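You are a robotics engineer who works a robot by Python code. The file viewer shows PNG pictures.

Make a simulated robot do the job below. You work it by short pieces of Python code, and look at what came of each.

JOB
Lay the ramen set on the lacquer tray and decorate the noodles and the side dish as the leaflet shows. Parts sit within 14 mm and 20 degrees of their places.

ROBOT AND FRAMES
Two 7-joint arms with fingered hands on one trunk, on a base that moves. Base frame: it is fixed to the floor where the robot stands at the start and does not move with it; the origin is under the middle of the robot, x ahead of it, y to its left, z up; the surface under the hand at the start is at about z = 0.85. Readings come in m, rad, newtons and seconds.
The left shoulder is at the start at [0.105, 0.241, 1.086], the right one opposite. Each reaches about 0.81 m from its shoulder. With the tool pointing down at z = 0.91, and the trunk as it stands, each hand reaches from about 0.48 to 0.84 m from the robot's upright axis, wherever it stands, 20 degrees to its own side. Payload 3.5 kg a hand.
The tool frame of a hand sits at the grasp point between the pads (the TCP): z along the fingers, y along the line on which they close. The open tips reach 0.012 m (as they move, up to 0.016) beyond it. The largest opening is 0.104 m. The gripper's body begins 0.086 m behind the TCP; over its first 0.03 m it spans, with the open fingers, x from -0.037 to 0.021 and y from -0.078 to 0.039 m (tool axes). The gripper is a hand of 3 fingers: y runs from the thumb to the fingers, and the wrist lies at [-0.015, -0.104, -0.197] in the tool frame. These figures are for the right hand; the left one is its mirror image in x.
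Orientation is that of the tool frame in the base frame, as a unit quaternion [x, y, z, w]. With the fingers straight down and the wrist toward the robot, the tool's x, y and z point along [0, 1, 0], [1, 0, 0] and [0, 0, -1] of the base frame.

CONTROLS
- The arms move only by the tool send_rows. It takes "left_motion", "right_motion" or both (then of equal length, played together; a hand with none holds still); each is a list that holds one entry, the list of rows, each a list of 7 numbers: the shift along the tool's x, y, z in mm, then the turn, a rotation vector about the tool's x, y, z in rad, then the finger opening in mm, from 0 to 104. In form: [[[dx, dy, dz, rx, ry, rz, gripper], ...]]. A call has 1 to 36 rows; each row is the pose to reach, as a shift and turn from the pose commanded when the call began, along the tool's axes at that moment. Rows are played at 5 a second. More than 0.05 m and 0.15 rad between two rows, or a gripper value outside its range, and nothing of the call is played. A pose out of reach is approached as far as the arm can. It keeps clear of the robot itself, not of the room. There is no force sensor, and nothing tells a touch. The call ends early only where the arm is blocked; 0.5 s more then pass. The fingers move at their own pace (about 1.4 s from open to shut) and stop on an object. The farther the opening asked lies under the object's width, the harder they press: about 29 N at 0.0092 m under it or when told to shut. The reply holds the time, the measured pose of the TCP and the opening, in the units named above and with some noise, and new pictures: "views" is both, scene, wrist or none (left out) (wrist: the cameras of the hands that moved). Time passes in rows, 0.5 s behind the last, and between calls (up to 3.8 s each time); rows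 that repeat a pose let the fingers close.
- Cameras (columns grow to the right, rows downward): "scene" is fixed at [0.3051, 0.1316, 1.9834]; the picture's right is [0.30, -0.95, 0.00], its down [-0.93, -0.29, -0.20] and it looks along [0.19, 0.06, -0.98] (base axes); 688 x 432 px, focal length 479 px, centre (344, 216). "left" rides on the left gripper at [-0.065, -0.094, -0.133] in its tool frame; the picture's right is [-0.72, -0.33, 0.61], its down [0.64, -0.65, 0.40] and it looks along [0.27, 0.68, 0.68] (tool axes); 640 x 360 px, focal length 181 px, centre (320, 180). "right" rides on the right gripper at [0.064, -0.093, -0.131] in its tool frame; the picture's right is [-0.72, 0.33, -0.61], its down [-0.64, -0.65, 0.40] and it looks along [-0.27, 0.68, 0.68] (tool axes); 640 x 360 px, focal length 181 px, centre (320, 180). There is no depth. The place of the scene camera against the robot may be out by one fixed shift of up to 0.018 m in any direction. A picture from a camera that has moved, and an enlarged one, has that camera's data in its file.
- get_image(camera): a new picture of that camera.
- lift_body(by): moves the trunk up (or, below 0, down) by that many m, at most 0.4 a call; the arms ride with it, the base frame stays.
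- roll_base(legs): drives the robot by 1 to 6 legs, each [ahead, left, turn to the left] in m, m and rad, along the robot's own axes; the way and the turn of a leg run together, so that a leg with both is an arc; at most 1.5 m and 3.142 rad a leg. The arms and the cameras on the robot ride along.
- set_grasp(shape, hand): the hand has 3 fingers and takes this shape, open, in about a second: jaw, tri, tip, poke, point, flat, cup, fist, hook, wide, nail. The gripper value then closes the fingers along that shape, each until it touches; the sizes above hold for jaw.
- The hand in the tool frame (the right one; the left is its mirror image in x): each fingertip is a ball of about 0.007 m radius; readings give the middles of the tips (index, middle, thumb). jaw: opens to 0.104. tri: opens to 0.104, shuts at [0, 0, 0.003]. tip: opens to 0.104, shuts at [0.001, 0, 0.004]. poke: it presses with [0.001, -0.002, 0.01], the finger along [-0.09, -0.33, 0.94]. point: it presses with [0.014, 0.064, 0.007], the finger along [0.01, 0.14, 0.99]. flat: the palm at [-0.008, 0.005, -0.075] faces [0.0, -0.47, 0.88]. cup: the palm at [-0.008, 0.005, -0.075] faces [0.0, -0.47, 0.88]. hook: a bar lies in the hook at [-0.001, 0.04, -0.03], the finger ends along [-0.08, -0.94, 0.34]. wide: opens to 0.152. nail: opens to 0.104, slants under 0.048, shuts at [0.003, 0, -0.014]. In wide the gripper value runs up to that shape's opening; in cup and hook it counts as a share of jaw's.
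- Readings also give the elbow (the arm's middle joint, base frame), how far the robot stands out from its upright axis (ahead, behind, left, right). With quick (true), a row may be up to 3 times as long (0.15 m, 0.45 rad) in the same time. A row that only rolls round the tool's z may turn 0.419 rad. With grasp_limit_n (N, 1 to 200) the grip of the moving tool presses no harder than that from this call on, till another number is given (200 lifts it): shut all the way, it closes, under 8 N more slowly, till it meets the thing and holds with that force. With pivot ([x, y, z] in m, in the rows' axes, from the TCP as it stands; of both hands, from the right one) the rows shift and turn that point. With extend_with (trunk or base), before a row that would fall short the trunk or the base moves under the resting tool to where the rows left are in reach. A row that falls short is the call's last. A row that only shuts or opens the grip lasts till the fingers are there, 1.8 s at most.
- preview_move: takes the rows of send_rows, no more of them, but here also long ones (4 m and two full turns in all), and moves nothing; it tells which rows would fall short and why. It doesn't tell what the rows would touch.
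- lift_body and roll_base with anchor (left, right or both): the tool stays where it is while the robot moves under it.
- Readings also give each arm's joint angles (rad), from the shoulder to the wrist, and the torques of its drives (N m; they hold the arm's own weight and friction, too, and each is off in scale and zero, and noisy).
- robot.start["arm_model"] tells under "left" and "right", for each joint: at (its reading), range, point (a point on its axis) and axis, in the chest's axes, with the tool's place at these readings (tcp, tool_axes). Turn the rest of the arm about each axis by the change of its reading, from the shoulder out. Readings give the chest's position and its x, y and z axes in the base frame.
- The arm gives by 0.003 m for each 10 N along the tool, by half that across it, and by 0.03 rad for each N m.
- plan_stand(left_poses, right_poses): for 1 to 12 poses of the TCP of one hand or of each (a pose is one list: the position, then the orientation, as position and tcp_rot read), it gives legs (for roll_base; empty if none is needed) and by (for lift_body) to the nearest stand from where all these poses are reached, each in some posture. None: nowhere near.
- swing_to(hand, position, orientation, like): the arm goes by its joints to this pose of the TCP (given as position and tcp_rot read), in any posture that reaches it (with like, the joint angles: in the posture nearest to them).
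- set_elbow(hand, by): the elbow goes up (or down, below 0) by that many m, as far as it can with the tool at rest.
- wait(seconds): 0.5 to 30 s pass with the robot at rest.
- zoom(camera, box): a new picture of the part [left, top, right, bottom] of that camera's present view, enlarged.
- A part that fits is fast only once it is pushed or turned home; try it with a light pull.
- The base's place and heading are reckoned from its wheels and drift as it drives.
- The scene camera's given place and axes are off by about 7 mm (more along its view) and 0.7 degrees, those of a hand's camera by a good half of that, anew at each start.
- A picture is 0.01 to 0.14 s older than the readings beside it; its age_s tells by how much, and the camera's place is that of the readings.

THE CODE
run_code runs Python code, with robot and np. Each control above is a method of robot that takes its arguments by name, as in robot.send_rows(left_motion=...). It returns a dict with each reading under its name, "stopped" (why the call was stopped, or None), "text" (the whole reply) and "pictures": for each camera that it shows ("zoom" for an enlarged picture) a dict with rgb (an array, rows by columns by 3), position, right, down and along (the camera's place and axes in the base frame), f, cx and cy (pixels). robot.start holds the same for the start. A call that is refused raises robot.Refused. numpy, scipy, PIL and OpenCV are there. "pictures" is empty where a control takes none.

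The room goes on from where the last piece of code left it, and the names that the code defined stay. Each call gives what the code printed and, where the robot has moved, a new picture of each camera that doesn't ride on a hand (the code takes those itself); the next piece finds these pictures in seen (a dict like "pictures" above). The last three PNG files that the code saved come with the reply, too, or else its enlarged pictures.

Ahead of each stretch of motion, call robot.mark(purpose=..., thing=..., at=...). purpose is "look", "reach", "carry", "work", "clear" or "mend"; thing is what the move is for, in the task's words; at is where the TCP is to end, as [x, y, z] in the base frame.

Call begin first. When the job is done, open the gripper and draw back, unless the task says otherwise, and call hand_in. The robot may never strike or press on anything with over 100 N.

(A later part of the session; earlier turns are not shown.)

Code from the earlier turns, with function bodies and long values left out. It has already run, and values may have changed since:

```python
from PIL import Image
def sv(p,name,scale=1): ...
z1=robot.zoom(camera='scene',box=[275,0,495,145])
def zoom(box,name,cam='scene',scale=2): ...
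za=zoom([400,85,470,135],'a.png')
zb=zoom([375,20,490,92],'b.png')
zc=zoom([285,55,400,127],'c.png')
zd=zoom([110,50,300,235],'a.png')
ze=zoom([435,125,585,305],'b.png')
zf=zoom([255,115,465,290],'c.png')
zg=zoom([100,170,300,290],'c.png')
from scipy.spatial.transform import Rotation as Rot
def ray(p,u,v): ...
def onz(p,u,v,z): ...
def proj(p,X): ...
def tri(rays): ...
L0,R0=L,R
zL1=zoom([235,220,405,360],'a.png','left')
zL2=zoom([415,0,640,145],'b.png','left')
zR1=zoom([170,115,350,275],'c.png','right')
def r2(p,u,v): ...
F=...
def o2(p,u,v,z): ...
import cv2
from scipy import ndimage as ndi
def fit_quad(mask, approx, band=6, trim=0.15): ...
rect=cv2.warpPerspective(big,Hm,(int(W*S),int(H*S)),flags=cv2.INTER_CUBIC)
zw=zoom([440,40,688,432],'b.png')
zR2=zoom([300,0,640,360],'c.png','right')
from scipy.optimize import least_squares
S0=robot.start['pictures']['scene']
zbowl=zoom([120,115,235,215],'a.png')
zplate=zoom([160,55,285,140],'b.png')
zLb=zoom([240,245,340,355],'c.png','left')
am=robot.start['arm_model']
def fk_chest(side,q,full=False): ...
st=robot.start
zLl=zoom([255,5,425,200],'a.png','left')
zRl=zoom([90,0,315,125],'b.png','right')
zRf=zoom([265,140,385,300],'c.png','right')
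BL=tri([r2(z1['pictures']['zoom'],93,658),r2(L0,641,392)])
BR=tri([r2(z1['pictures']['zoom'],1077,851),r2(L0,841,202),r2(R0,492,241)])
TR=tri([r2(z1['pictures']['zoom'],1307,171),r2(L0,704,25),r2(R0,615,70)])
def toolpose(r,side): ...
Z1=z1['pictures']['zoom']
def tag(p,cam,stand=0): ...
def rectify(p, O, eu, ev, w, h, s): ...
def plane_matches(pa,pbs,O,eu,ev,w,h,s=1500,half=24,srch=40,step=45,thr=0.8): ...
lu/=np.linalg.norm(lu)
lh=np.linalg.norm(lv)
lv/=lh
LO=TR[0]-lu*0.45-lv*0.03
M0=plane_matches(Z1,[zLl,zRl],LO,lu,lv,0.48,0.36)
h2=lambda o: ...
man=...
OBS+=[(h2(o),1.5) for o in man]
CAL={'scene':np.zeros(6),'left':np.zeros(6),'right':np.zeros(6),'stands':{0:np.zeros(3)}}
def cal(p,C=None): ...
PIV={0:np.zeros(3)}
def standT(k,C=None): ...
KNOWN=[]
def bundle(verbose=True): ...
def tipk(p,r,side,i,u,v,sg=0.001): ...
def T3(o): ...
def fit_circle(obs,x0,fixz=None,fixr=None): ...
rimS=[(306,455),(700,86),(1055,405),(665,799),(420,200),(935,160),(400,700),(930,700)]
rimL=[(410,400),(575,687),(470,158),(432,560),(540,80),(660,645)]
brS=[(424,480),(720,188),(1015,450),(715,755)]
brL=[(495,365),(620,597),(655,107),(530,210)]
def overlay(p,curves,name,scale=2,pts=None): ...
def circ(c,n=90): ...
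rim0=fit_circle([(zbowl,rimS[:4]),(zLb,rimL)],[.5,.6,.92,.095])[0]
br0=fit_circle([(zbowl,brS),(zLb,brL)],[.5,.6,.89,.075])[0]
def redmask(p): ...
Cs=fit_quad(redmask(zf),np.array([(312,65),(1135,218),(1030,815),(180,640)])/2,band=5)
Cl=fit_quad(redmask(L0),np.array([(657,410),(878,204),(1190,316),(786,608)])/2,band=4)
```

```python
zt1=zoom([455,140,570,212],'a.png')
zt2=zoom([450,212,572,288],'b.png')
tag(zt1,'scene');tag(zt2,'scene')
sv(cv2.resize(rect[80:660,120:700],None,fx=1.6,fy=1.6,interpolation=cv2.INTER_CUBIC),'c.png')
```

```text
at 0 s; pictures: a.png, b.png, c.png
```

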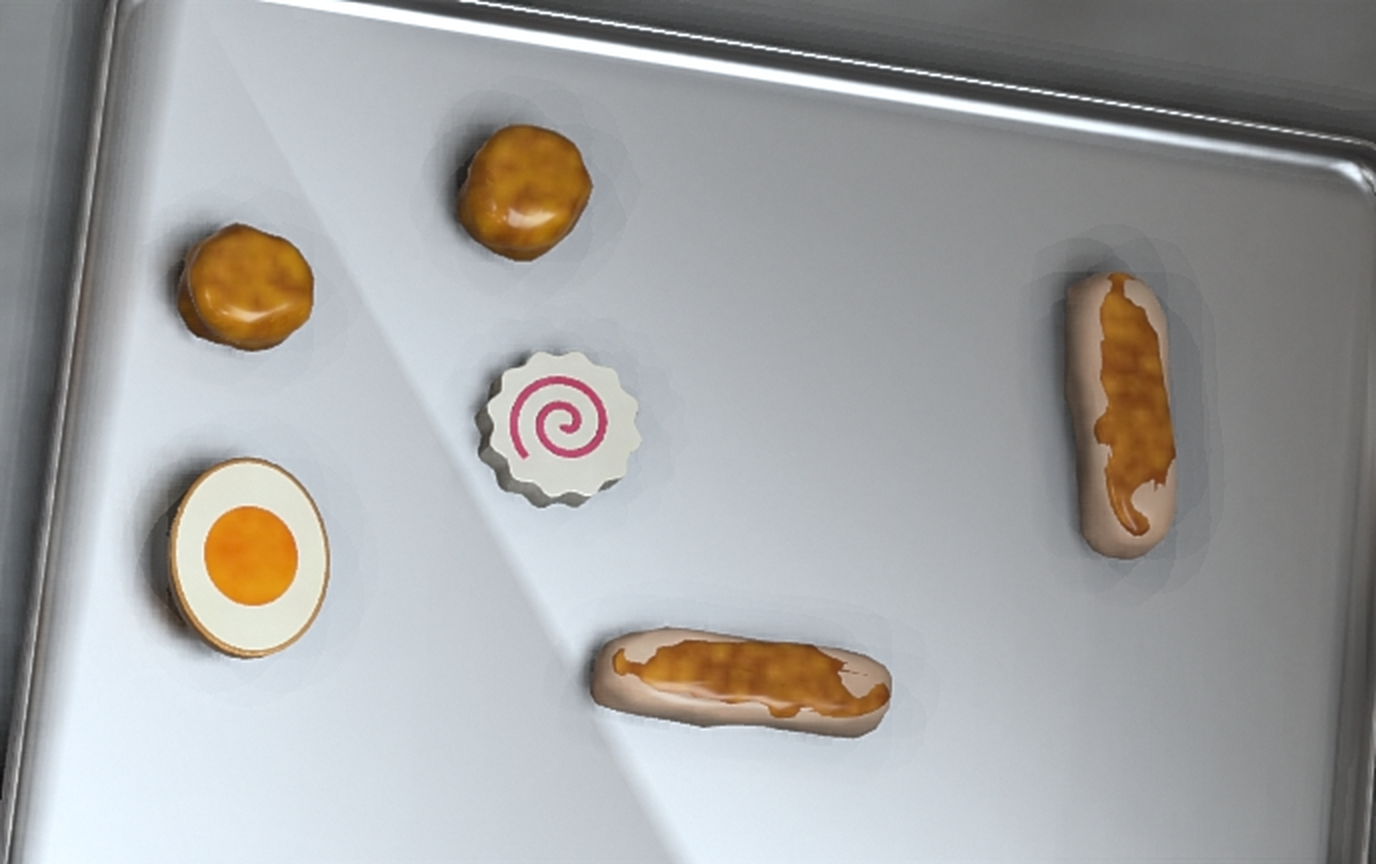

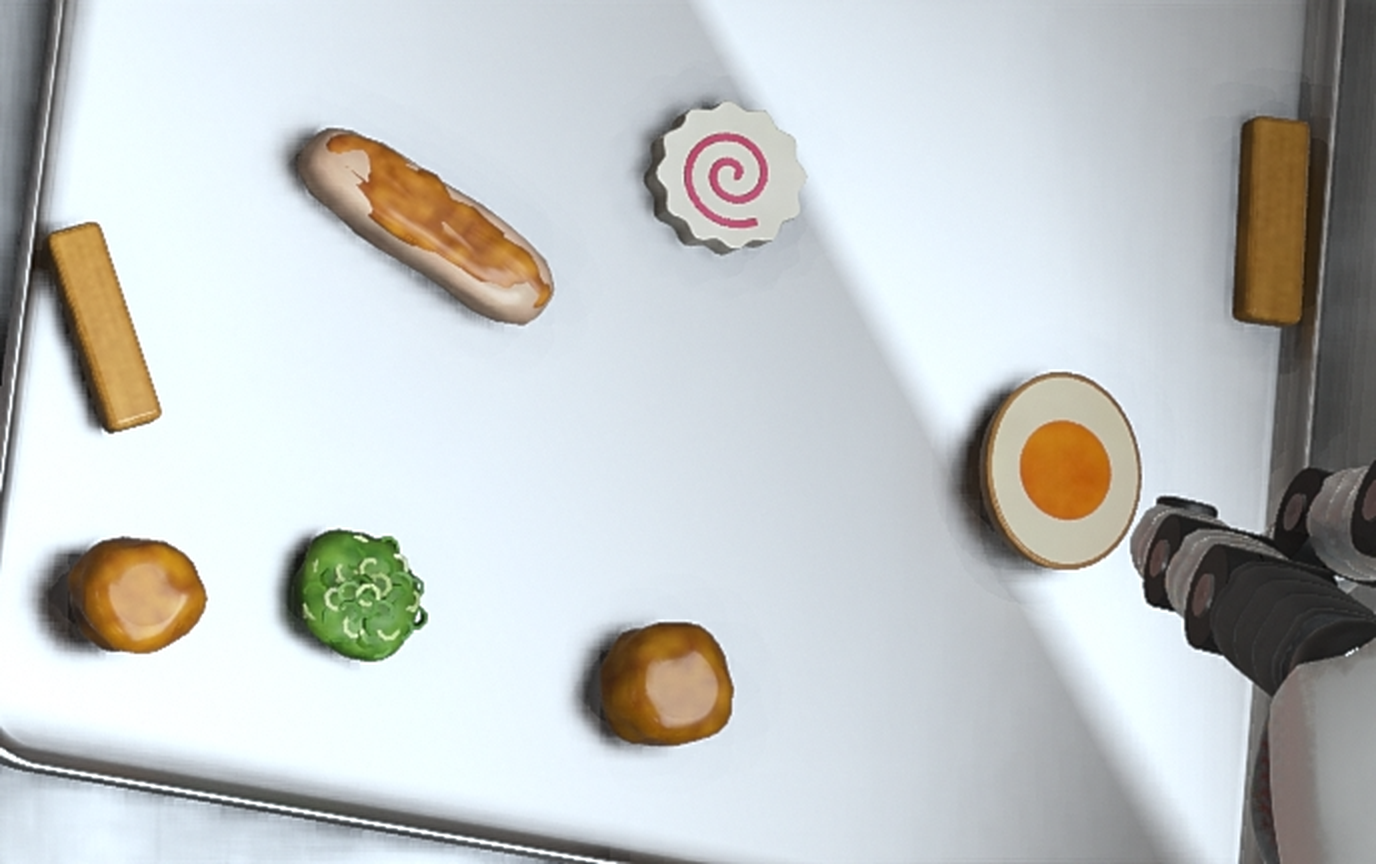

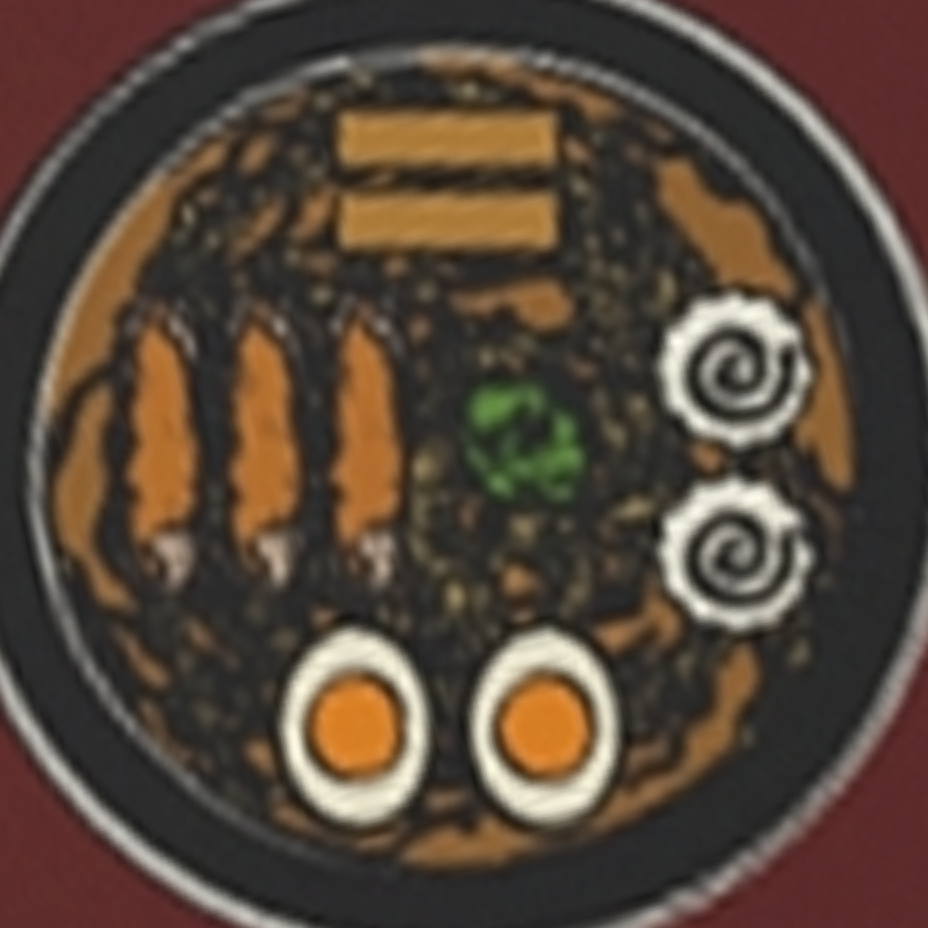

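```python
def W2(p,u,v,z): return onz(cal(p),u/2,v/2,z)
def ang(d): return np.degrees(np.arctan2(d[1],d[0]))
def seg(p,a,b,z):
    A=W2(p,*a,z);B=W2(p,*b,z);return (A+B)/2,ang(B-A),np.linalg.norm(B-A)
def items():
    I={}
    I['chA']=seg(zt1,(1128,558),(1115,272),0.858)
    I['chB']=seg(zt1,(891,698),(592,672),0.858)
    I['chC']=seg(zt2,(303,150),(548,304),0.858)
    I['egg1']=seg(zt1,(252,657),(248,458),0.868)
    I['egg2']=seg(zt2,(1068,569),(1058,372),0.868)
    I['men1']=seg(zt2,(136,421),(75,229),0.859)
    I['men2']=seg(zt2,(1272,321),(1281,119),0.859)
    c=W2(zt1,564,424,.859);I['nar1']=(c,ang(W2(zt1,523,458,.859)-c),.03)
    c=W2(zt2,730,175,.859);I['nar2']=(c,ang(W2(zt2,757,222,.859)-c),.03)
    I['scal']=(W2(zt2,359,595,.858),0,.026)
    for k,(p,u,v) in {'k1':(zt1,246,287),'k2':(zt1,525,192),'k3':(zt2,137,595),'k4':(zt2,667,684)}.items(): I[k]=(W2(p,u,v,.861),0,.026)
    I['rest']=seg(zplate,(1106,606),(1134,427),0.863)
    I['stickA']=seg(zplate,(113,678),(941,835),0.857)
    I['spoon']=seg(zplate,(215,617),(366,66),0.87)
    I['stickB']=seg(zbowl,(1268,537),(1328,307),0.857)
    return I
IT=items()
for k,v in IT.items(): print(k,v[0],round(v[1],1),round(v[2],4))
TC=np.array([0.5624,0.1833]);TH=np.radians(4.85)
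def tray(u,v,z=0): 
    return np.array([TC[0]+(v*np.cos(TH)+u*np.sin(TH))/1000,TC[1]+(v*np.sin(TH)-u*np.cos(TH))/1000,z])
def Rtool(psi,tilt=0,side=0):
    # psi: heading of tool y (deg); tilt>0: fingers lean toward +y (wrist lower); side: turn about tool y
    a=np.radians(psi);R0_=np.array([[-np.sin(a),np.cos(a),0],[np.cos(a),np.sin(a),0],[0,0,-1]]).T
    return R0_@Rot.from_rotvec([-np.radians(tilt),0,0]).as_matrix()@Rot.from_rotvec([0,np.radians(side),0]).as_matrix()
print(Rtool(0,30))
def rodr(a,t):
    K=np.array([[0,-a[2],a[1]],[a[2],0,-a[0]],[-a[1],a[0],0]]);return np.eye(3)+np.sin(t)*K+(1-np.cos(t))*K@K
AM={s:dict(ax=np.array(am[s]['axis'])/np.linalg.norm(am[s]['axis'],axis=1)[:,None],pt=np.array(am[s]['point']),at=np.array(am[s]['at']),rg=np.array(am[s]['range']),tcp=np.array(am[s]['tcp']),R=np.array(am[s]['tool_axes']).T) for s in am}
def fk(side,q):
    m=AM[side];Rm=np.eye(3);t=np.zeros(3);pts=np.zeros((7,3));axs=np.zeros((7,3))
    for i in range(7):
        a=m['ax'][i];p=m['pt'][i];pts[i]=Rm@p+t;axs[i]=Rm@a
        Ri=rodr(a,q[i]-m['at'][i]);t=Rm@(p-Ri@p)+t;Rm=Rm@Ri
    return Rm@m['tcp']+t,Rm@m['R'],pts,axs
def logR(R_):
    c=np.clip((np.trace(R_)-1)/2,-1,1);t=np.arccos(c);v=np.array([R_[2,1]-R_[1,2],R_[0,2]-R_[2,0],R_[1,0]-R_[0,1]])
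    return v*0.5 if t<1e-6 else (v*t/(2*np.sin(t)) if t<3.1 else Rot.from_matrix(R_).as_rotvec())
def ik(side,P,Rt,q0,it=60,mg=0.03,ns=0.1):
    m=AM[side];lo=m['rg'][:,0]+mg;hi=m['rg'][:,1]-mg;q=np.clip(np.array(q0,float),lo,hi);mid=(lo+hi)/2;hw=(hi-lo)/2
    for k in range(it):
        p,r,pts,axs=fk(side,q);e=np.r_[P-p,0.25*logR(Rt@r.T)]
        if np.linalg.norm(e)<3e-4 and k>it//4: break
        J=np.vstack([np.cross(axs,p-pts).T,0.25*axs.T]);free=np.ones(7)
        g=-ns*((q-mid)/hw)**5*(k<it*0.6)
        for _ in range(3):
            Jf=J*free;Ji=Jf.T@np.linalg.inv(Jf@Jf.T+4e-4*np.eye(6));dq=Ji@e+(g*free-Ji@(Jf@g))
            bad=((q<=lo+1e-6)&(dq<0)|(q>=hi-1e-6)&(dq>0))&(free>0)
            if not bad.any():break
            free[bad]=0
        dq*=min(1,0.4/max(1e-9,np.abs(dq).max()));q=np.clip(q+dq,lo,hi)
    p,r,pts,axs=fk(side,q);return q,np.linalg.norm(np.r_[P-p,0.25*logR(Rt@r.T)]),pts
def chest(bx,by,hd,lift,pitch=13.76,cx=0.0865):
    Rb=rodr(np.array([0,0,1.]),np.radians(hd));return np.array([bx,by,0])+Rb@np.array([cx,0,1.0904+lift]),Rb@rodr(np.array([0,1.,0]),np.radians(pitch))
SEEDS={'left':[[1.0,0.6,-0.5,1.2,1.2,-1.0,0.3],[1.6,0.9,-0.9,1.2,1.5,-1.6,0.8],[0.6,0.3,0,1.2,0,0.5,0],[0.8,0.5,-0.5,1.0,-1.5,1.0,-2.5],[0.8,0.5,-0.5,1.0,2.5,-1.0,-1.5],[0.8,0.5,-0.5,1.0,0,-1.0,2]]}
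SEEDS['right']=SEEDS['left']
def reach(side,ch,P,Rt,seeds=None):
    best=None
    for s in (seeds or SEEDS[side]):
        q,e,pts=ik(side,ch[1].T@(P-ch[0]),ch[1].T@Rt,s)
        if best is None or e<best[1]: best=(q,e,ch[0]+pts@ch[1].T)
        if e<1e-3:break
    return best
import time;t0=time.time()
for lift,pitch in ((0,13.76),(0.15,13.76),(0.15,0),(0.3,0)):
    ch=chest(0.06,0.25,5,lift,pitch)
    print('lift',lift,pitch)
    for side,nm,P in (('right','bowl',tray(-84,34,.925)),('right','chA',IT['chA'][0]),('right','k3',IT['k3'][0]),('left','stick',tray(-65,-108,.865)),('left','stA',IT['stickA'][0]),('left','spoon',IT['spoon'][0])):
        print(' ',side,nm,[psi for psi in range(-180,180,30) if reach(side,ch,P,Rtool(psi))[1]<1.5e-3])
print(time.time()-t0)
```

```text
chA [ 0.7657 -0.2433  0.858 ] 14.7 0.0604
chB [ 0.6881 -0.1826  0.858 ] 101.8 0.0598
chC [ 0.5852 -0.1354  0.858 ] -106.6 0.0594
egg1 [ 0.6818 -0.08    0.868 ] 15.1 0.0413
egg2 [ 0.5715 -0.2708  0.868 ] 15.2 0.0409
men1 [ 0.5451 -0.0762  0.859 ] 32.0 0.0421
men2 [ 0.6385 -0.3053  0.859 ] 9.4 0.0434
nar1 [ 0.7305 -0.1357  0.859 ] 146.3 0.03
nar2 [ 0.6144 -0.1938  0.859 ] -136.7 0.03
scal [ 0.5057 -0.1407  0.858 ] 0 0.026
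k1 [ 0.7393 -0.0667  0.861 ] 0 0.026
k2 [ 0.7755 -0.1162  0.861 ] 0 0.026
k3 [ 0.4917 -0.0962  0.861 ] 0 0.026
k4 [ 0.5059 -0.205   0.861 ] 0 0.026
rest [0.7334 0.4749 0.863 ] 10.6 0.0476
stickA [0.6334 0.5968 0.857 ] -84.3 0.2112
spoon [0.7159 0.6853 0.87  ] 6.4 0.1499
stickB [0.5789 0.4669 0.857 ] 5.2 0.0699
[[ 0.     0.866  0.5  ]
 [ 1.     0.     0.   ]
 [ 0.     0.5   -0.866]]
lift 0 13.76
  right bowl [-180, -120, -90, -60, -30, 0, 30, 60, 90, 120, 150]
  right chA [-60, -30, 0]
  right k3 [-180, -150, -120, -90, -60, 0, 30, 60, 90, 120, 150]
  left stick [-180, -150, -120, -90, -60, -30, 0, 30, 60, 90, 120, 150]
  left stA [-120, -90, -60, -30, 0, 30, 60, 90, 120, 150]
  left spoon [-30, 0, 30, 60, 90]
lift 0.15 13.76
  right bowl [-180, -120, -90, -60, -30, 0, 30, 60, 90, 120, 150]
  right chA [-60, -30, 0]
  right k3 [-180, -150, -120, -90, -60, -30, 0, 30, 60, 90, 120, 150]
  left stick [-180, -150, -120, -90, -60, -30, 0, 30, 60, 90, 120, 150]
  left stA [-90, -60, -30, 0, 30, 60, 90, 120]
  left spoon [-30, 0, 30, 60]
lift 0.15 0
  right bowl [-180, -120, -90, -60, -30, 0, 30, 60, 90, 120, 150]
  right chA [-60, -30, 0]
  right k3 [-180, -150, -120, -90, -60, -30, 0, 30, 60, 90, 120, 150]
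  left stick [-180, -150, -120, -90, -60, -30, 0, 30, 60, 90, 120, 150]
  left stA [-90, -60, -30, 0, 30, 60, 90, 120]
  left spoon [-30, 0, 30, 60]
lift 0.3 0
  right bowl [-60, -30, 0, 30, 60, 90, 120]
  right chA []
  right k3 [-180, -150, -120, -90, -60, -30, 0, 30, 60, 90, 120, 150]
  left stick [-150, -120, -90, -60, -30, 0, 30, 60]
  left stA [-30, 0, 30, 60, 90]
  left spoon []
29.06121039390564
at 0 s; pictures: none, as the robot has not moved
```

```python
for uv in [(130,778),(700,836)]: print('counter edge',W2(zf,*uv,0.85))
print('edge left',W2(zg,0,465,0.85),W2(zg,290,510,0.85))
for uv in [(250,70),(1245,255),(1115,860)]: print('steel rim',W2(zplate,*uv,0.858))
print('sill',tri([ray(cal(zRf),769/2,505/2),ray(cal(zw),1195/2,560/2)]), W2(zw,1213,255,0.95),W2(zw,1173,860,0.95),'wall',W2(zw,1165,100,.85),W2(zw,1140,450,.85))
def quat(R_): return Rot.from_matrix(R_).as_quat().tolist()
def pose(P,psi,tilt=0,side=0): return [float(x) for x in P]+quat(Rtool(psi,tilt,side))
ch=chest(0.04,0.46,4.85,0)
Bc=np.array([0.507,0.595,0.93]);Bt=tray(-84,34.5,0.93);uu=np.array([np.sin(TH),-np.cos(TH),0])
for side,P,psi,tl in [('right',[.718,.56,.865],45,0),('right',tray(120,65,.865),45,0),('right',Bc+.09*uu,95,25),('right',Bt+.09*uu,95,25),('left',Bc-.09*uu,-85,25),('left',Bt-.09*uu,-85,25)]:
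    q,e,pts=reach(side,ch,np.array(P),Rtool(psi,tl));print(side,q,round(e,4),pts[3])
r=robot.plan_stand(right_poses=[pose([.718,.56,.865],45),pose(tray(120,65,.865),45),pose(Bc+.09*uu,95,25),pose(Bt+.09*uu,95,25)],left_poses=[pose(Bc-.09*uu,-85,25),pose(Bt-.09*uu,-85,25)])
print(r['text'])
r=robot.preview_move(right_motion=[[[0,150,200,0,0,0,100]]]);print(r)
```

```text
counter edge [0.3261 0.3823 0.85  ]
counter edge [0.3798 0.1134 0.85  ]
edge left [0.3076 0.7524 0.85  ] [0.3227 0.6487 0.85  ]
steel rim [0.786  0.7278 0.858 ]
steel rim [0.8108 0.4693 0.858 ]
steel rim [0.6497 0.4484 0.858 ]
sill (array([ 0.4759, -0.311 ,  1.1015]), [0.0004042064444583458, 0.000404206444458338]) [ 0.8138 -0.3438  0.95  ] [ 0.2327 -0.4173  0.95  ] wall [ 1.0319 -0.3011  0.85  ] [ 0.6227 -0.3553  0.85  ]
right [ 1.5333 -0.0158 -1.0338  0.8959  0.9581 -1.1438  0.0755] 0.0001 [0.456  0.2834 1.0173]
right [ 0.968   1.1194 -0.4312  1.4268  1.5609 -1.3247 -0.6413] 0.0 [ 0.3021 -0.0263  0.9968]
right [ 1.1159  0.4542 -0.7049  1.8624  1.593  -1.2196 -0.5364] 0.0 [0.4033 0.1334 0.9237]
right [ 1.1575  0.8789 -0.4177  1.1795  2.0513 -1.7854 -1.2802] 0.0001 [0.3601 0.0201 0.9841]
left [ 0.923   0.8345 -0.3673  1.8049  1.9742 -1.4411 -0.8864] 0.0001 [0.2597 0.9373 0.9395]
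left [ 1.33    0.0536 -0.8921  1.359   1.4846 -1.0914 -0.6045] 0.0 [0.4011 0.7259 0.9617]
legs: [[0.075, 0.375, 0.0], [0.0, 0.0, 0.262]]
by: -0.1
{'stopped': None, 'text': 'every row is in reach\nright fingertips at the last pose, as now bent (base frame): [[0.645, -0.186, 0.967], [0.646, -0.203, 0.966], [0.528, -0.192, 0.968]]', 'every row is in reach': '', 'right fingertips at the last pose, as now bent (base frame)': [[0.645, -0.186, 0.967], [0.646, -0.203, 0.966], [0.528, -0.192, 0.968]], 'pictures': {}}
at 0 s; pictures: scene
```

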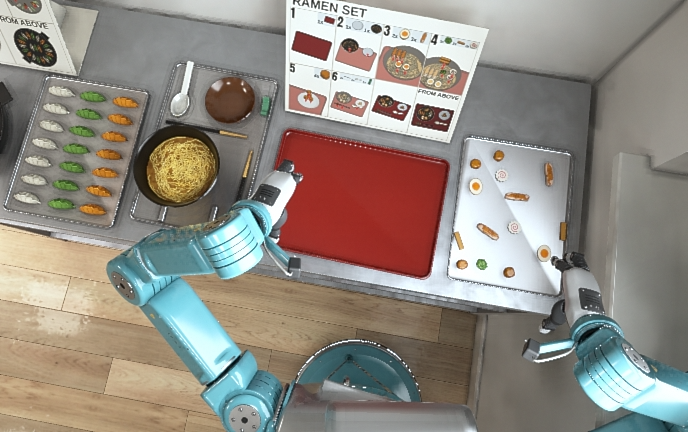

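```python
def line_plane(p,a,b):
    o,d1=ray(cal(p),a[0]/2,a[1]/2);_,d2=ray(cal(p),b[0]/2,b[1]/2);n=np.cross(d1,d2);return n/np.linalg.norm(n),o
def on_plane(p,u,v,n,o):
    oo,d=ray(cal(p),u/2,v/2);return oo+d*((o-oo)@n)/(d@n)
for a,b,c,d in [((714,530),(690,715),(1213,255),(1173,860)),((771,497),(748,720),(1228,250),(1205,600))]:
    n,o=line_plane(zRf,a,b);print('sill edge',on_plane(zw,*c,n,o),on_plane(zw,*d,n,o))
robot.mark(purpose='reach',thing='side dish plate',at=[0.718,0.56,0.865])
th=TH;v=rodr(np.array([0,0,1.]),-th/2)@np.array([0.04,0.458,0])
r=robot.roll_base(legs=[[float(v[0]),float(v[1]),float(th)]]);print(r['text']);LAST=r
```

```text
sill edge [ 0.7804 -0.3131  1.0183] [ 0.2411 -0.3562  1.0673]
sill edge [ 0.7623 -0.3006  1.0726] [ 0.4496 -0.3337  1.0835]
time_s: 3.0
left_position: [0.4636, 0.78, 1.1713]
left_tcp_rot: [0.678, 0.735, 0.0, 0.001]
left_width: 0.1034
left_shape: jaw
left_fingertips: [[-0.0058, 0.0585, 0.003], [0.0098, 0.0587, 0.0041], [0.0004, -0.0591, 0.0019]]
left_joint angles: [2.161, 0.99, -0.911, 1.944, 1.566, -2.011, 0.901]
left_joint torques: [8.99, -2.2, 3.75, -1.88, -0.34, 0.44, -0.01]
left_elbow: [0.2729, 0.9581, 1.1642]
right_position: [0.4905, 0.3033, 1.1698]
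right_tcp_rot: [0.678, 0.735, -0.001, 0.001]
right_width: 0.1038
right_shape: jaw
right_fingertips: [[0.0056, 0.0581, 0.0025], [-0.0114, 0.0589, 0.0042], [0.0001, -0.0593, 0.0028]]
right_joint angles: [2.257, 0.763, -1.014, 1.997, 1.611, -2.011, 1.203]
right_joint torques: [7.47, -1.84, 4.23, -2.43, -0.41, 0.16, 0.11]
right_elbow: [0.3825, 0.0518, 1.1996]
trunk travel left (down, up): [-0.185, 0.569]
robot x, y, heading: [0.0394, 0.4571, 0.083]
stands out: [0.525, 0.24, 0.556, 0.504]
chest position: [0.1243, 0.466, 1.0911]
chest axes: [[0.9682, 0.0778, -0.2379], [-0.0802, 0.9968, -0.0005], [0.2371, 0.0195, 0.9713]]
at 3 s; pictures: scene
```

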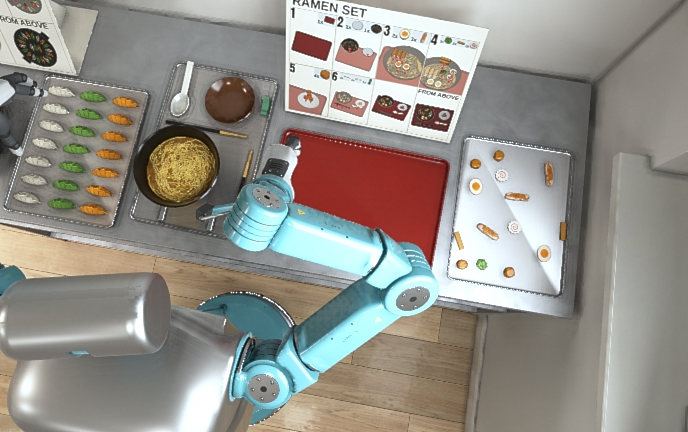

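```python
STAND=1;CAL['stands'][1]=np.zeros(3);PIV[1]=np.array([0.04,0.457,0])
def zm(box,name=None,cam='scene',scale=2):
    z=tag(robot.zoom(camera=cam,box=[int(b) for b in box])['pictures']['zoom'],cam,STAND)
    if name: sv(z,name,scale)
    return z
def img(cam,name=None):
    z=tag(robot.get_image(camera=cam)['pictures'][cam],cam,STAND)
    if name: sv(z,name,2)
    return z
R1=img('right','a.png');L1=img('left','b.png')
def zat(cam,X,w,name=None,base=None):
    p=base or img(cam);u,v=proj(cal(p),np.array(X));Wd,Hd=p['rgb'].shape[1],p['rgb'].shape[0];h=w*Hd/Wd
    u=np.clip(u,w/2,Wd-w/2);v=np.clip(v,h/2,Hd-h/2)
    return zm([u-w/2,v-h/2,u+w/2,v+h/2],name,cam)
zR1p=zat('right',[.70,.57,.865],170,'c.png',R1)
```

```text
at 3 s; pictures: a.png, b.png, c.png
```

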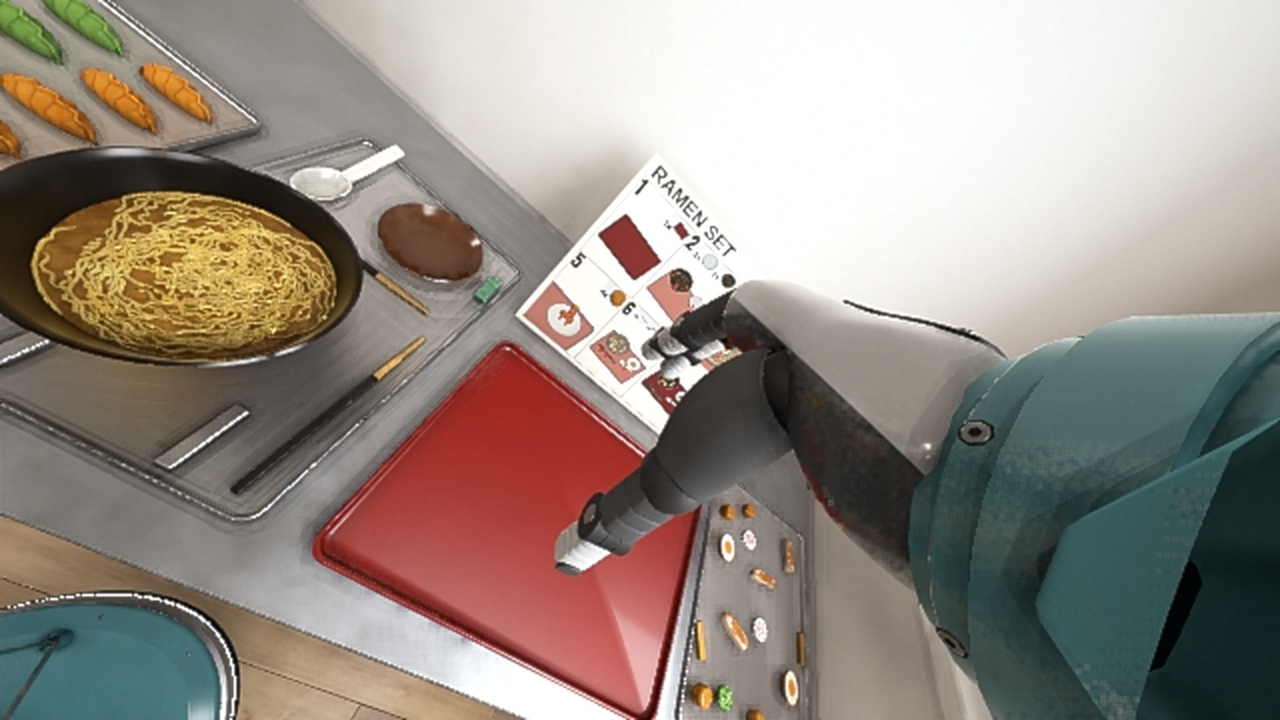

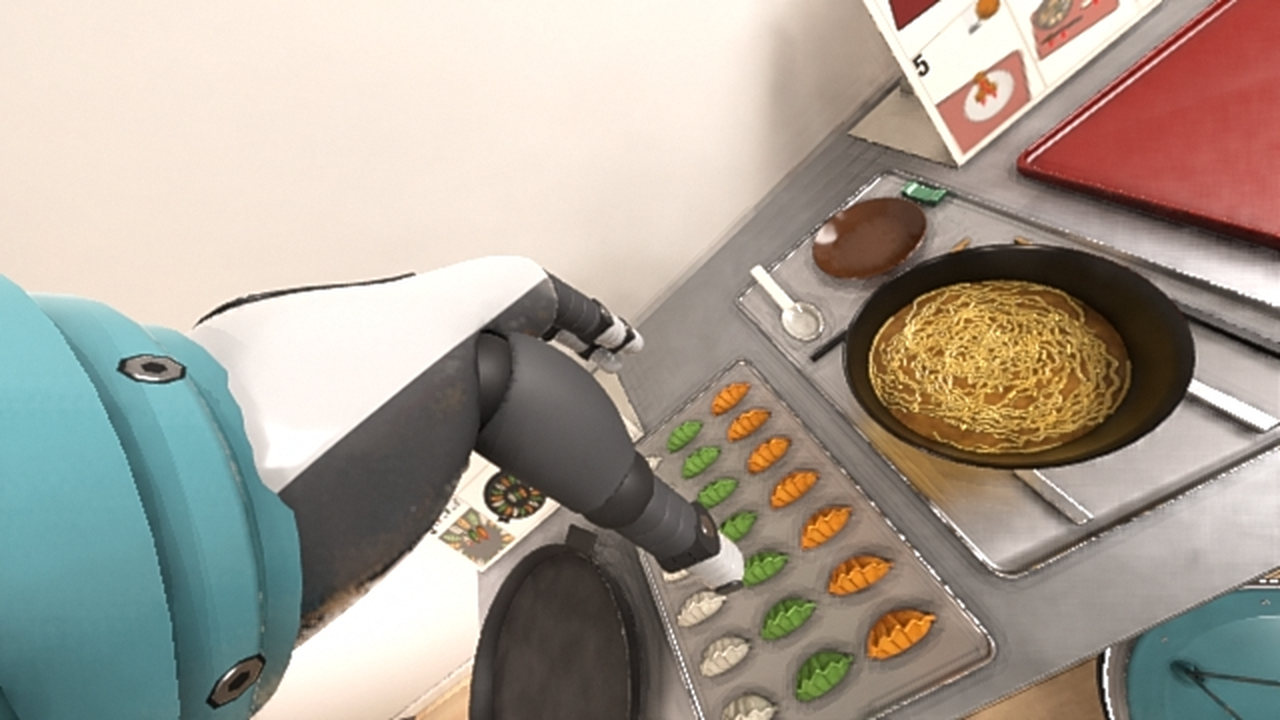

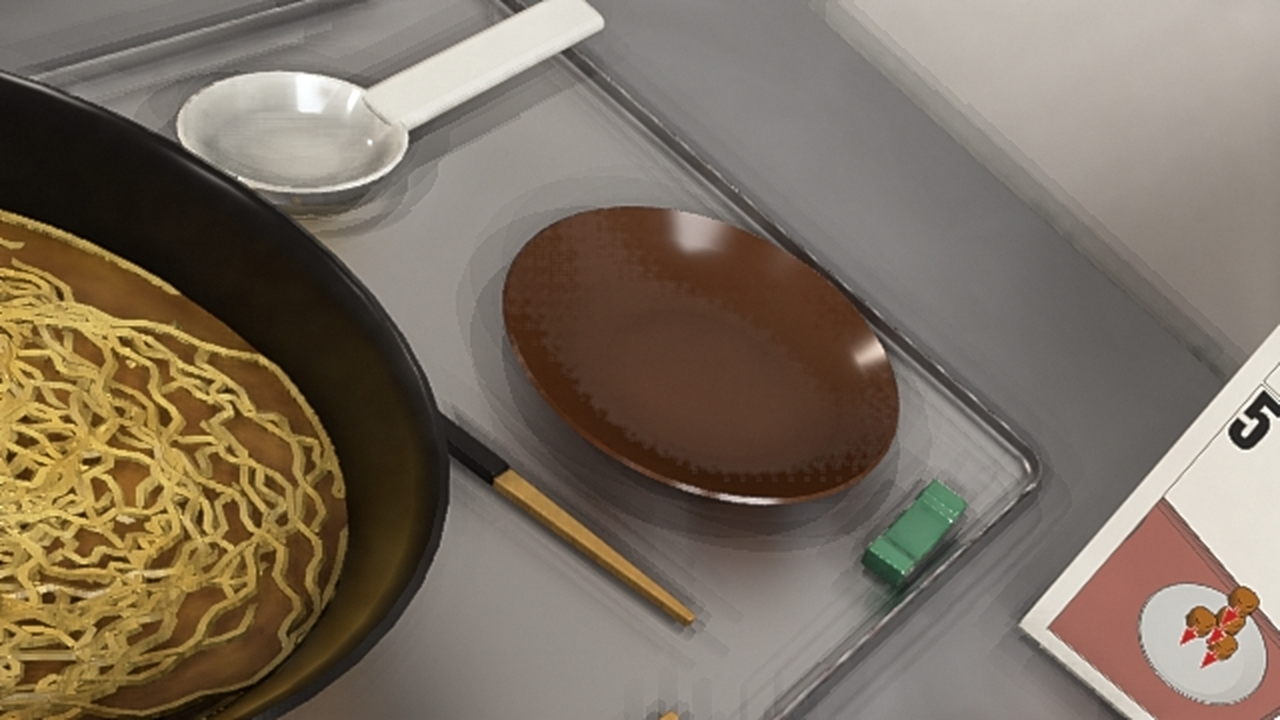

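```python
zL1p=zat('left',[.70,.57,.865],170,'a.png',L1)
zR1b=zm([0,150,240,285],'b.png','right')
zS1=zm([120,130,290,240],'c.png')
zR1l=zm([250,70,420,230],None,'right'); zL1l=zm([420,0,600,100],None,'left')
zR1t=zm([320,240,440,360],None,'right')
zR1n=zm([0,60,200,200],None,'right'); zL1n=zm([410,110,610,245],None,'left'); zL1g=zm([310,180,510,360],None,'left'); zS1g=zm([0,70,160,235])
```

```text
at 3 s; pictures: a.png, b.png, c.png
```

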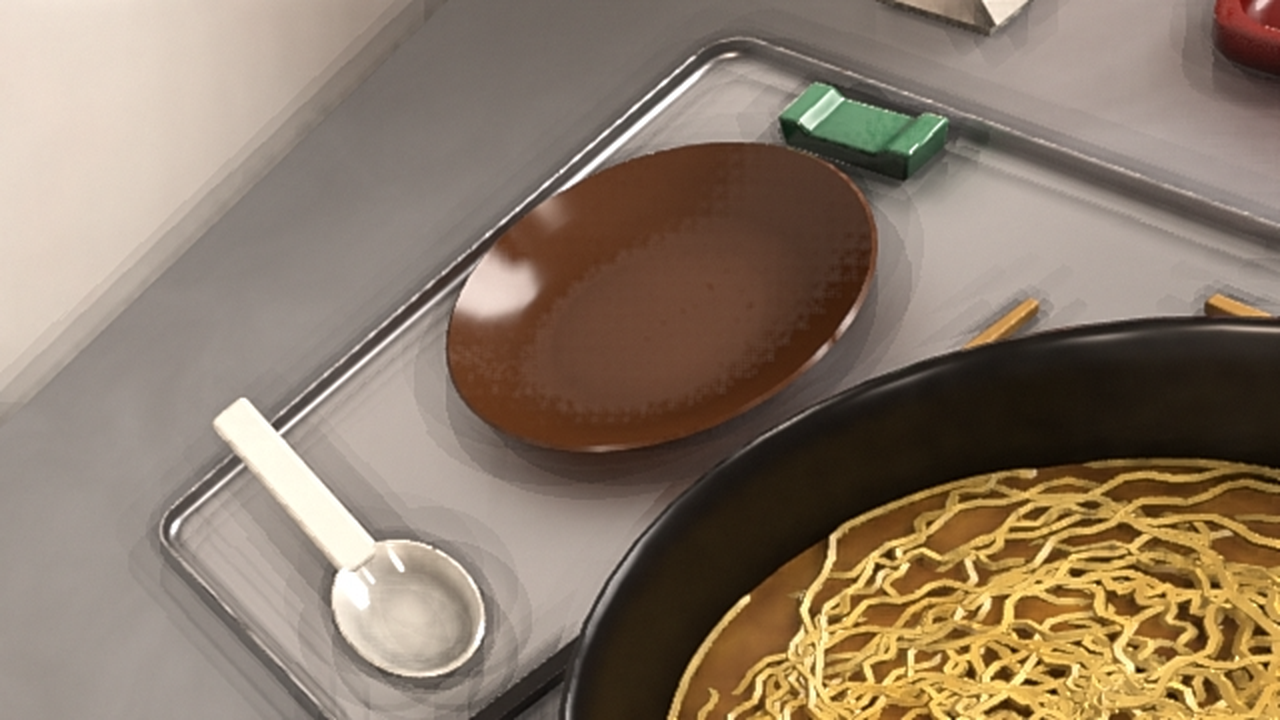

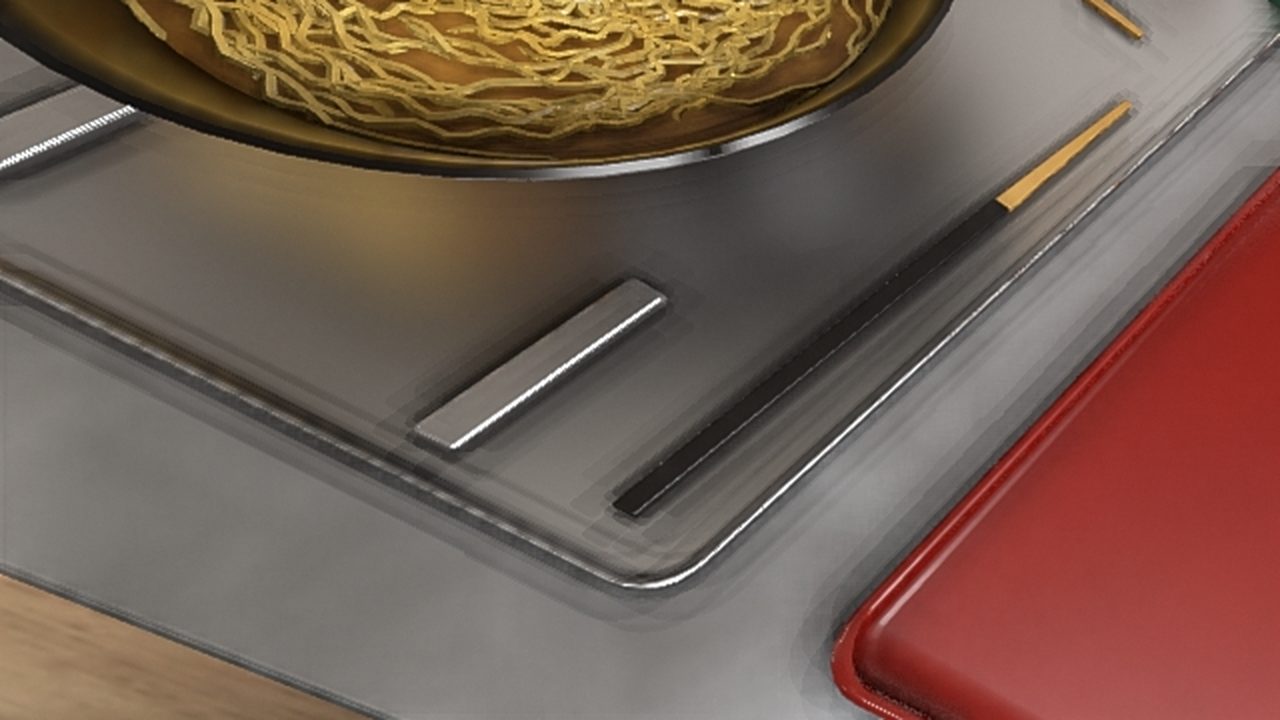

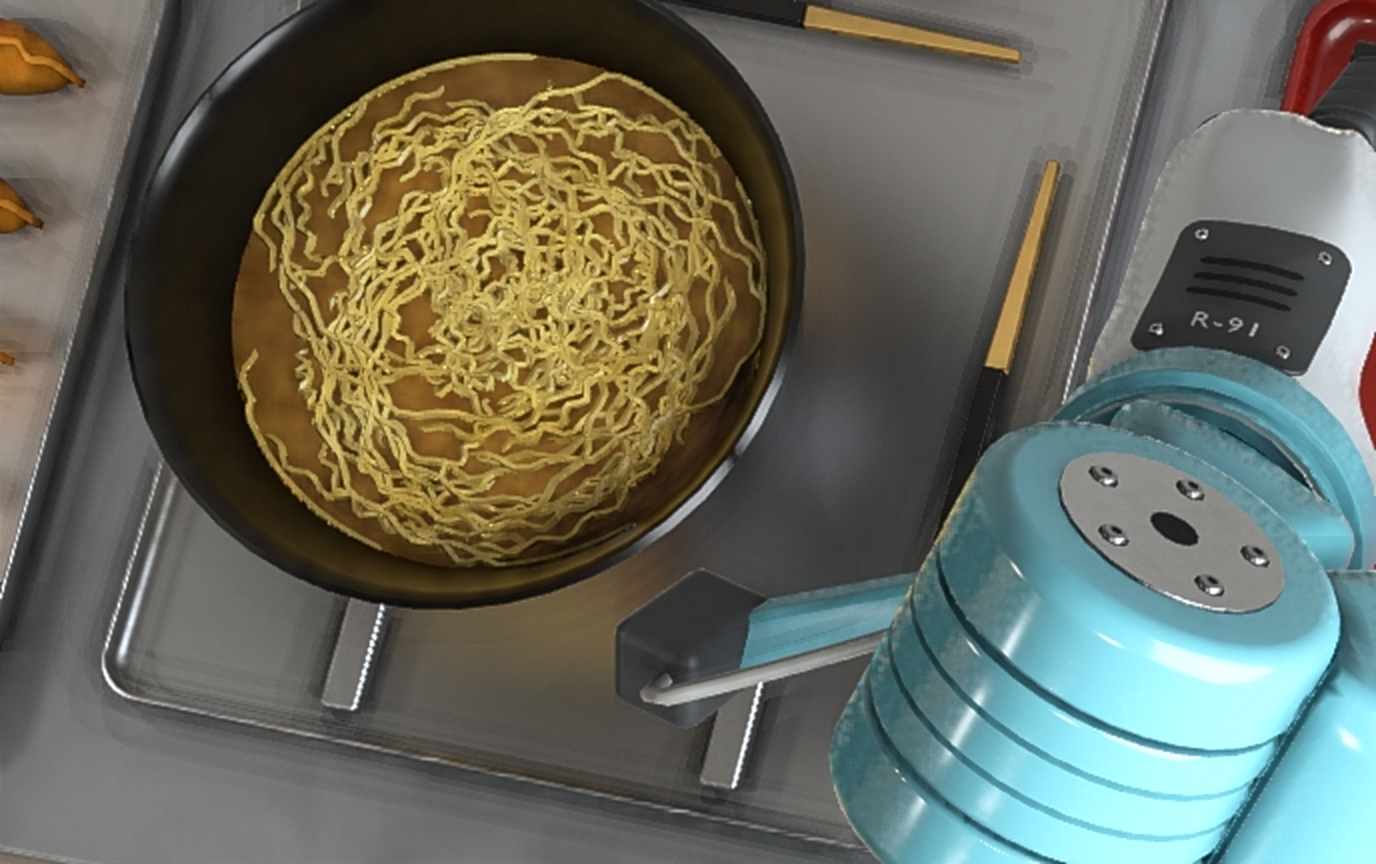

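```python
def pm(pa,pbs,O,eu,ev,w,h,**k):
    ps=[pa]+pbs;qs=[cal(p) for p in ps];back={id(q):p for p,q in zip(ps,qs)}
    return [[(back[id(q)],u,v) for q,u,v in o] for o in plane_matches(qs[0],qs[1:],O,eu,ev,w,h,**k)]
def TO(o): return tri([ray(cal(p),u,v) for p,u,v in o])
XL=np.array([TO(o)[0] for o in M0]);cL=XL.mean(0);nL=np.linalg.svd(XL-cL)[2][2]
lu=np.cross(nL,[0,0,1]);lu/=np.linalg.norm(lu);lu*=-np.sign(lu[1]);lv=np.cross(nL,lu);lv*=-np.sign(lv[2])
LO=cL-lu*0.28-lv*0.18;print(cL,nL,lu,lv)
M1=pm(Z1,[zR1l,zL1l],LO,lu,lv,0.52,0.38);print(len(M1),[len(o) for o in M1])
ex=np.array([0,-1.,0]);ey=np.array([-1.,0,0])
M2=pm(zbowl,[zR1n,zL1n],np.array([.62,.71,.918]),ex,ey,.23,.23,s=2500,half=25,srch=45,thr=0.6);print(len(M2),[len(o) for o in M2])
man1=[[(zplate,940,835),(zR1p,691,619),(zL1p,1036,302)],[(zplate,663,783),(zR1p,503,477)],[(zS1,1053,162),(zR1b,1128,104),(zL1p,1210,301)],[(zS1,997,368),(zR1b,1005,204)],
[(zS1,736,785),(zR1b,455,446),(zLb,1016,549)],[(zbowl,1032,796),(zR1b,663,298),(zLb,943,366)],[(zplate,366,65),(zL1p,230,410)]]
OBS+=[(o,1.0) for o in M1]+[(o,2.0) for o in M2]+[(h2(o),1.5) for o in man1]
import inspect
src_sig=None
def bundle(verbose=True):
    ks=[k for k in CAL['stands'] if k!=0]
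    def unpack(x):
        C={'scene':x[:6],'left':x[6:12],'right':x[12:18],'stands':{0:np.zeros(3)}}
        for i,k in enumerate(ks): C['stands'][k]=x[18+3*i:21+3*i]
        return C
    sig=np.array([.012]*3+[.010]*3+([.003,.003,.005]+[.006]*3)*2+[.01,.01,.015]*len(ks))
    pics=[];pid={};ip=[];iu=[];io=[];iw=[]
    def pi(p):
        if id(p) not in pid: pid[id(p)]=len(pics);pics.append({k:v for k,v in p.items() if k!='rgb'})
        return pid[id(p)]
    for n,(o,w) in enumerate(OBS):
        for p,u,v in o: ip.append(pi(p));iu.append([(u-p['cx'])/p['f'],(v-p['cy'])/p['f'],1]);io.append(n);iw.append(w)
    kn=[(pi(p),np.array([(u-p['cx'])/p['f'],(v-p['cy'])/p['f'],1]),X,k,sg) for p,u,v,X,k,sg in KNOWN]
    ip=np.array(ip);iu=np.array(iu);iu/=np.linalg.norm(iu,axis=1)[:,None];io=np.array(io);iw=np.array(iw)
    def res(x):
        C=unpack(x);qs=[cal(p,C) for p in pics]
        Ps=np.array([q['position'] for q in qs]);Rs=np.array([np.array([q['right'],q['down'],q['along']]).T for q in qs])
        d=np.einsum('nij,nj->ni',Rs[ip],iu);o=Ps[ip];M=np.eye(3)-d[:,:,None]*d[:,None,:]
        A=np.zeros((len(OBS),3,3));b=np.zeros((len(OBS),3));np.add.at(A,io,M);np.add.at(b,io,np.einsum('nij,nj->ni',M,o))
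        X=np.linalg.solve(A,b[...,None])[...,0]
        out=[x/sig,(np.cross(X[io]-o,d)/(0.0005*iw[:,None])).ravel()]
        for i,dd,Xk,k,sg in kn:
            Rw,tw=standT(k,C);dv=Rs[i]@dd;out.append(np.cross(Rw@Xk+tw-Ps[i],dv/np.linalg.norm(dv))/sg)
        return np.concatenate(out)
    x0=np.concatenate([CAL['scene'],CAL['left'],CAL['right']]+[CAL['stands'][k] for k in ks])
    r=least_squares(res,x0,loss='soft_l1',x_scale=sig,f_scale=1.0)
    CAL.update(unpack(r.x))
    if verbose:
        print(CAL);print('rms',np.sqrt(np.mean(r.fun[len(sig):]**2)),'med',np.median(abs(r.fun[len(sig):])),'known',r.fun[-3*len(kn):].round(1))
        print('sd',np.sqrt(np.diag(np.linalg.inv(r.jac.T@r.jac))))
bundle()
for o in man+man1: print(T3(o)[0],np.round(T3(o)[1],4))
X2=np.array([TO(o)[0] for o in M2]);print(np.c_[np.linalg.norm(X2[:,:2]-rim0[:2],axis=1),X2[:,2]].T)
plate0=fit_circle([(zplate,[(510,465),(780,223),(1020,450),(750,698)]),(zR1p,[(502,300),(630,206),(899,400),(770,503)]),(zL1p,[(446,350),(735,142),(878,245),(600,452)])],[.7,.56,.87,.06]);print('plate',plate0)
rimf=fit_circle([(zbowl,rimS[:4]),(zLb,rimL),(zR1p,[(448,470),(365,285),(260,718),(0,70)]),(zR1b,[(530,179),(950,0),(130,107)]),(zL1p,[(1170,317),(562,700),(780,430)])],[.5,.6,.92,.095]);print('rim',rimf)
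brf=fit_circle([(zbowl,brS),(zLb,brL),(zR1p,[(348,520),(100,250)]),(zL1p,[(1160,459),(668,715),(800,553)])],[.5,.6,.89,.075]);print('broth',brf)
```

```text
[0.8297 0.1848 0.9758] [ 0.8611  0.0817 -0.5018] [ 0.0944 -0.9955  0.    ] [-0.4996 -0.0474 -0.865 ]
31 [2, 3, 2, 2, 3, 2, 2, 2, 2, 2, 2, 3, 2, 2, 2, 3, 2, 3, 3, 2, 2, 2, 2, 2, 3, 2, 2, 3, 2, 2, 2]
73 [3, 3, 3, 3, 3, 3, 3, 3, 3, 3, 3, 3, 3, 3, 3, 3, 3, 3, 3, 3, 3, 3, 3, 3, 3, 3, 3, 3, 3, 3, 3, 3, 3, 3, 3, 3, 3, 3, 3, 3, 3, 3, 3, 3, 3, 3, 3, 3, 3, 3, 3, 3, 3, 3, 3, 3, 3, 3, 3, 3, 3, 3, 3, 3, 3, 3, 3, 3, 3, 3, 3, 3, 3]
{'scene': array([ 0.0063, -0.0003,  0.0001, -0.0052, -0.0068,  0.0066]), 'left': array([-0.003 ,  0.0003,  0.0032, -0.0026,  0.0027, -0.009 ]), 'right': array([ 0.0005,  0.0007, -0.0109,  0.0084,  0.0027, -0.0009]), 'stands': {0: array([0., 0., 0.]), 1: array([-0.0003, -0.0011,  0.0013])}}
rms 0.12757989783285528 med 0.04142601501766485 known [ 0.1  0.2  0.  -0.2 -0.1 -0.2]
sd [0.0028 0.0054 0.0036 0.0048 0.0029 0.0036 0.0014 0.0011 0.0051 0.0038 0.0041 0.0031 0.0013 0.0012 0.0051 0.0044 0.0038 0.0027 0.0018 0.0045 0.0013]
[ 0.6788 -0.0798  0.8729] [0.0005 0.0004 0.0005]
[ 0.727  -0.1344  0.8643] [0.0003 0.0004 0.0002]
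[ 0.6119 -0.1928  0.8647] [0.0002 0.0003 0.0002]
[ 0.5697 -0.27    0.8726] [0.0004 0.0004]
[ 0.5037 -0.1396  0.868 ] [0.0003 0.0008 0.0007]
[0.4513 0.4988 0.8591] [0.0002 0.0002]
[0.3825 0.6107 0.8641] [0.0002 0.0002]
[0.6374 0.7771 0.8611] [0.0001 0.0001]
[0.6278 0.8605 0.861 ] [0.0005 0.0005]
[0.6167 0.9427 0.8614] [0.0002 0.0002]
[0.5812 0.853  0.8597] [0.0006 0.0006]
[0.5704 0.9384 0.8604] [0.0006 0.0006]
[0.5327 0.85   0.861 ] [0.0001 0.0001]
[0.4894 0.8446 0.8626] [0. 0.]
[0.6397 0.4889 0.8603] [0.0005 0.0005 0.0002]
[0.6327 0.5574 0.8607] [0.0002 0.0002]
[0.61   0.4669 0.8597] [0.0001 0.0002 0.0001]
[0.5409 0.4603 0.8641] [0.0003 0.0003]
[0.3941 0.4924 0.8638] [0.0004 0.0003 0.0003]
[0.4515 0.4995 0.858 ] [0.0004 0.0003 0.0002]
[0.776  0.678  0.8932] [0.0007 0.0007]
[[0.0124 0.0389 0.0643 0.0282 0.0241 0.0535 0.017  0.0508 0.059  0.0398 0.0341 0.0198 0.0407 0.0328 0.0241 0.036  0.0581 0.0496 0.0567 0.0351 0.0161 0.0595
  0.0284 0.0477 0.0448 0.0475 0.0462 0.0479 0.0429 0.0248 0.0725 0.0353 0.0574 0.0387 0.0239 0.0587 0.0585 0.062  0.0694 0.0526 0.0582 0.0607 0.0269 0.0723
  0.0384 0.0674 0.0337 0.0494 0.0622 0.0399 0.0678 0.0653 0.0638 0.001  0.0543 0.0425 0.0556 0.0504 0.0495 0.0521 0.061  0.0686 0.0209 0.0452 0.0542 0.0644
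  0.027  0.0599 0.0123 0.0692 0.0759 0.0749 0.0702]
 [0.9139 0.9135 0.9138 0.914  0.9136 0.9135 0.9139 0.9134 0.914  0.9137 0.9135 0.9138 0.9135 0.9142 0.9134 0.914  0.9142 0.9142 0.9133 0.9134 0.9139 0.9143
  0.9138 0.9135 0.9143 0.9141 0.9139 0.9142 0.9134 0.9141 0.9142 0.9142 0.9138 0.9135 0.9139 0.9139 0.914  0.9134 0.9141 0.9141 0.9139 0.9144 0.9136 0.9131
  0.9138 0.9143 0.9136 0.9134 0.9134 0.9141 0.9135 0.9138 0.914  0.9138 0.9134 0.9138 0.9137 0.9139 0.9135 0.9134 0.9141 0.9136 0.9141 0.9135 0.9136 0.9136
  0.9136 0.9138 0.9138 0.9138 0.9139 0.9143 0.9138]]
plate (array([0.7129, 0.5555, 0.8799, 0.062 ]), np.float64(0.0005181969398363184))
rim (array([0.5042, 0.593 , 0.9437, 0.0978]), np.float64(0.0024109476283088183))
broth (array([0.5044, 0.5931, 0.915 , 0.0795]), np.float64(0.0017670669823076773))
at 3 s; pictures: none, as the robot has not moved
```

```python
def sphere_outline(p,C,r=0.007,n=40):
    o=cal(p)['position'];d=C-o;d/=np.linalg.norm(d);a=np.cross(d,[0,0,1]);a/=np.linalg.norm(a);b=np.cross(d,a);t=np.linspace(0,2*np.pi,n)
    return C+r*(np.outer(np.cos(t),a)+np.outer(np.sin(t),b))
def tipsW(r,side,stand=None):
    P,Rt=toolpose(r,side);Rw,tw=standT(STAND if stand is None else stand)
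    return (P+np.array(r[side+'_fingertips'])@Rt.T)@Rw.T+tw
zRt=zm([235,225,345,300],None,'right');zRi=zm([290,150,397,210],None,'right');zLt=zm([295,225,405,300],None,'left');zLi=zm([243,150,350,210],None,'left')
def ov(p,curves,scale=2):
    overlay(p,curves,'tmp_.jpg',scale);return np.array(Image.open('tmp_.jpg'))
A=[ov(p,[sphere_outline(p,c) for c in tipsW(LAST,p['cam'])]) for p in (zRt,zRi,zLt,zLi)]
sv(np.vstack([np.hstack([A[0][:,300:1000],A[1][:,300:1000]])]),'a.png');sv(np.hstack([A[2][:,300:1000],A[3][:,300:1000]]),'b.png')
```

```text
at 3 s; pictures: a.png, b.png
```

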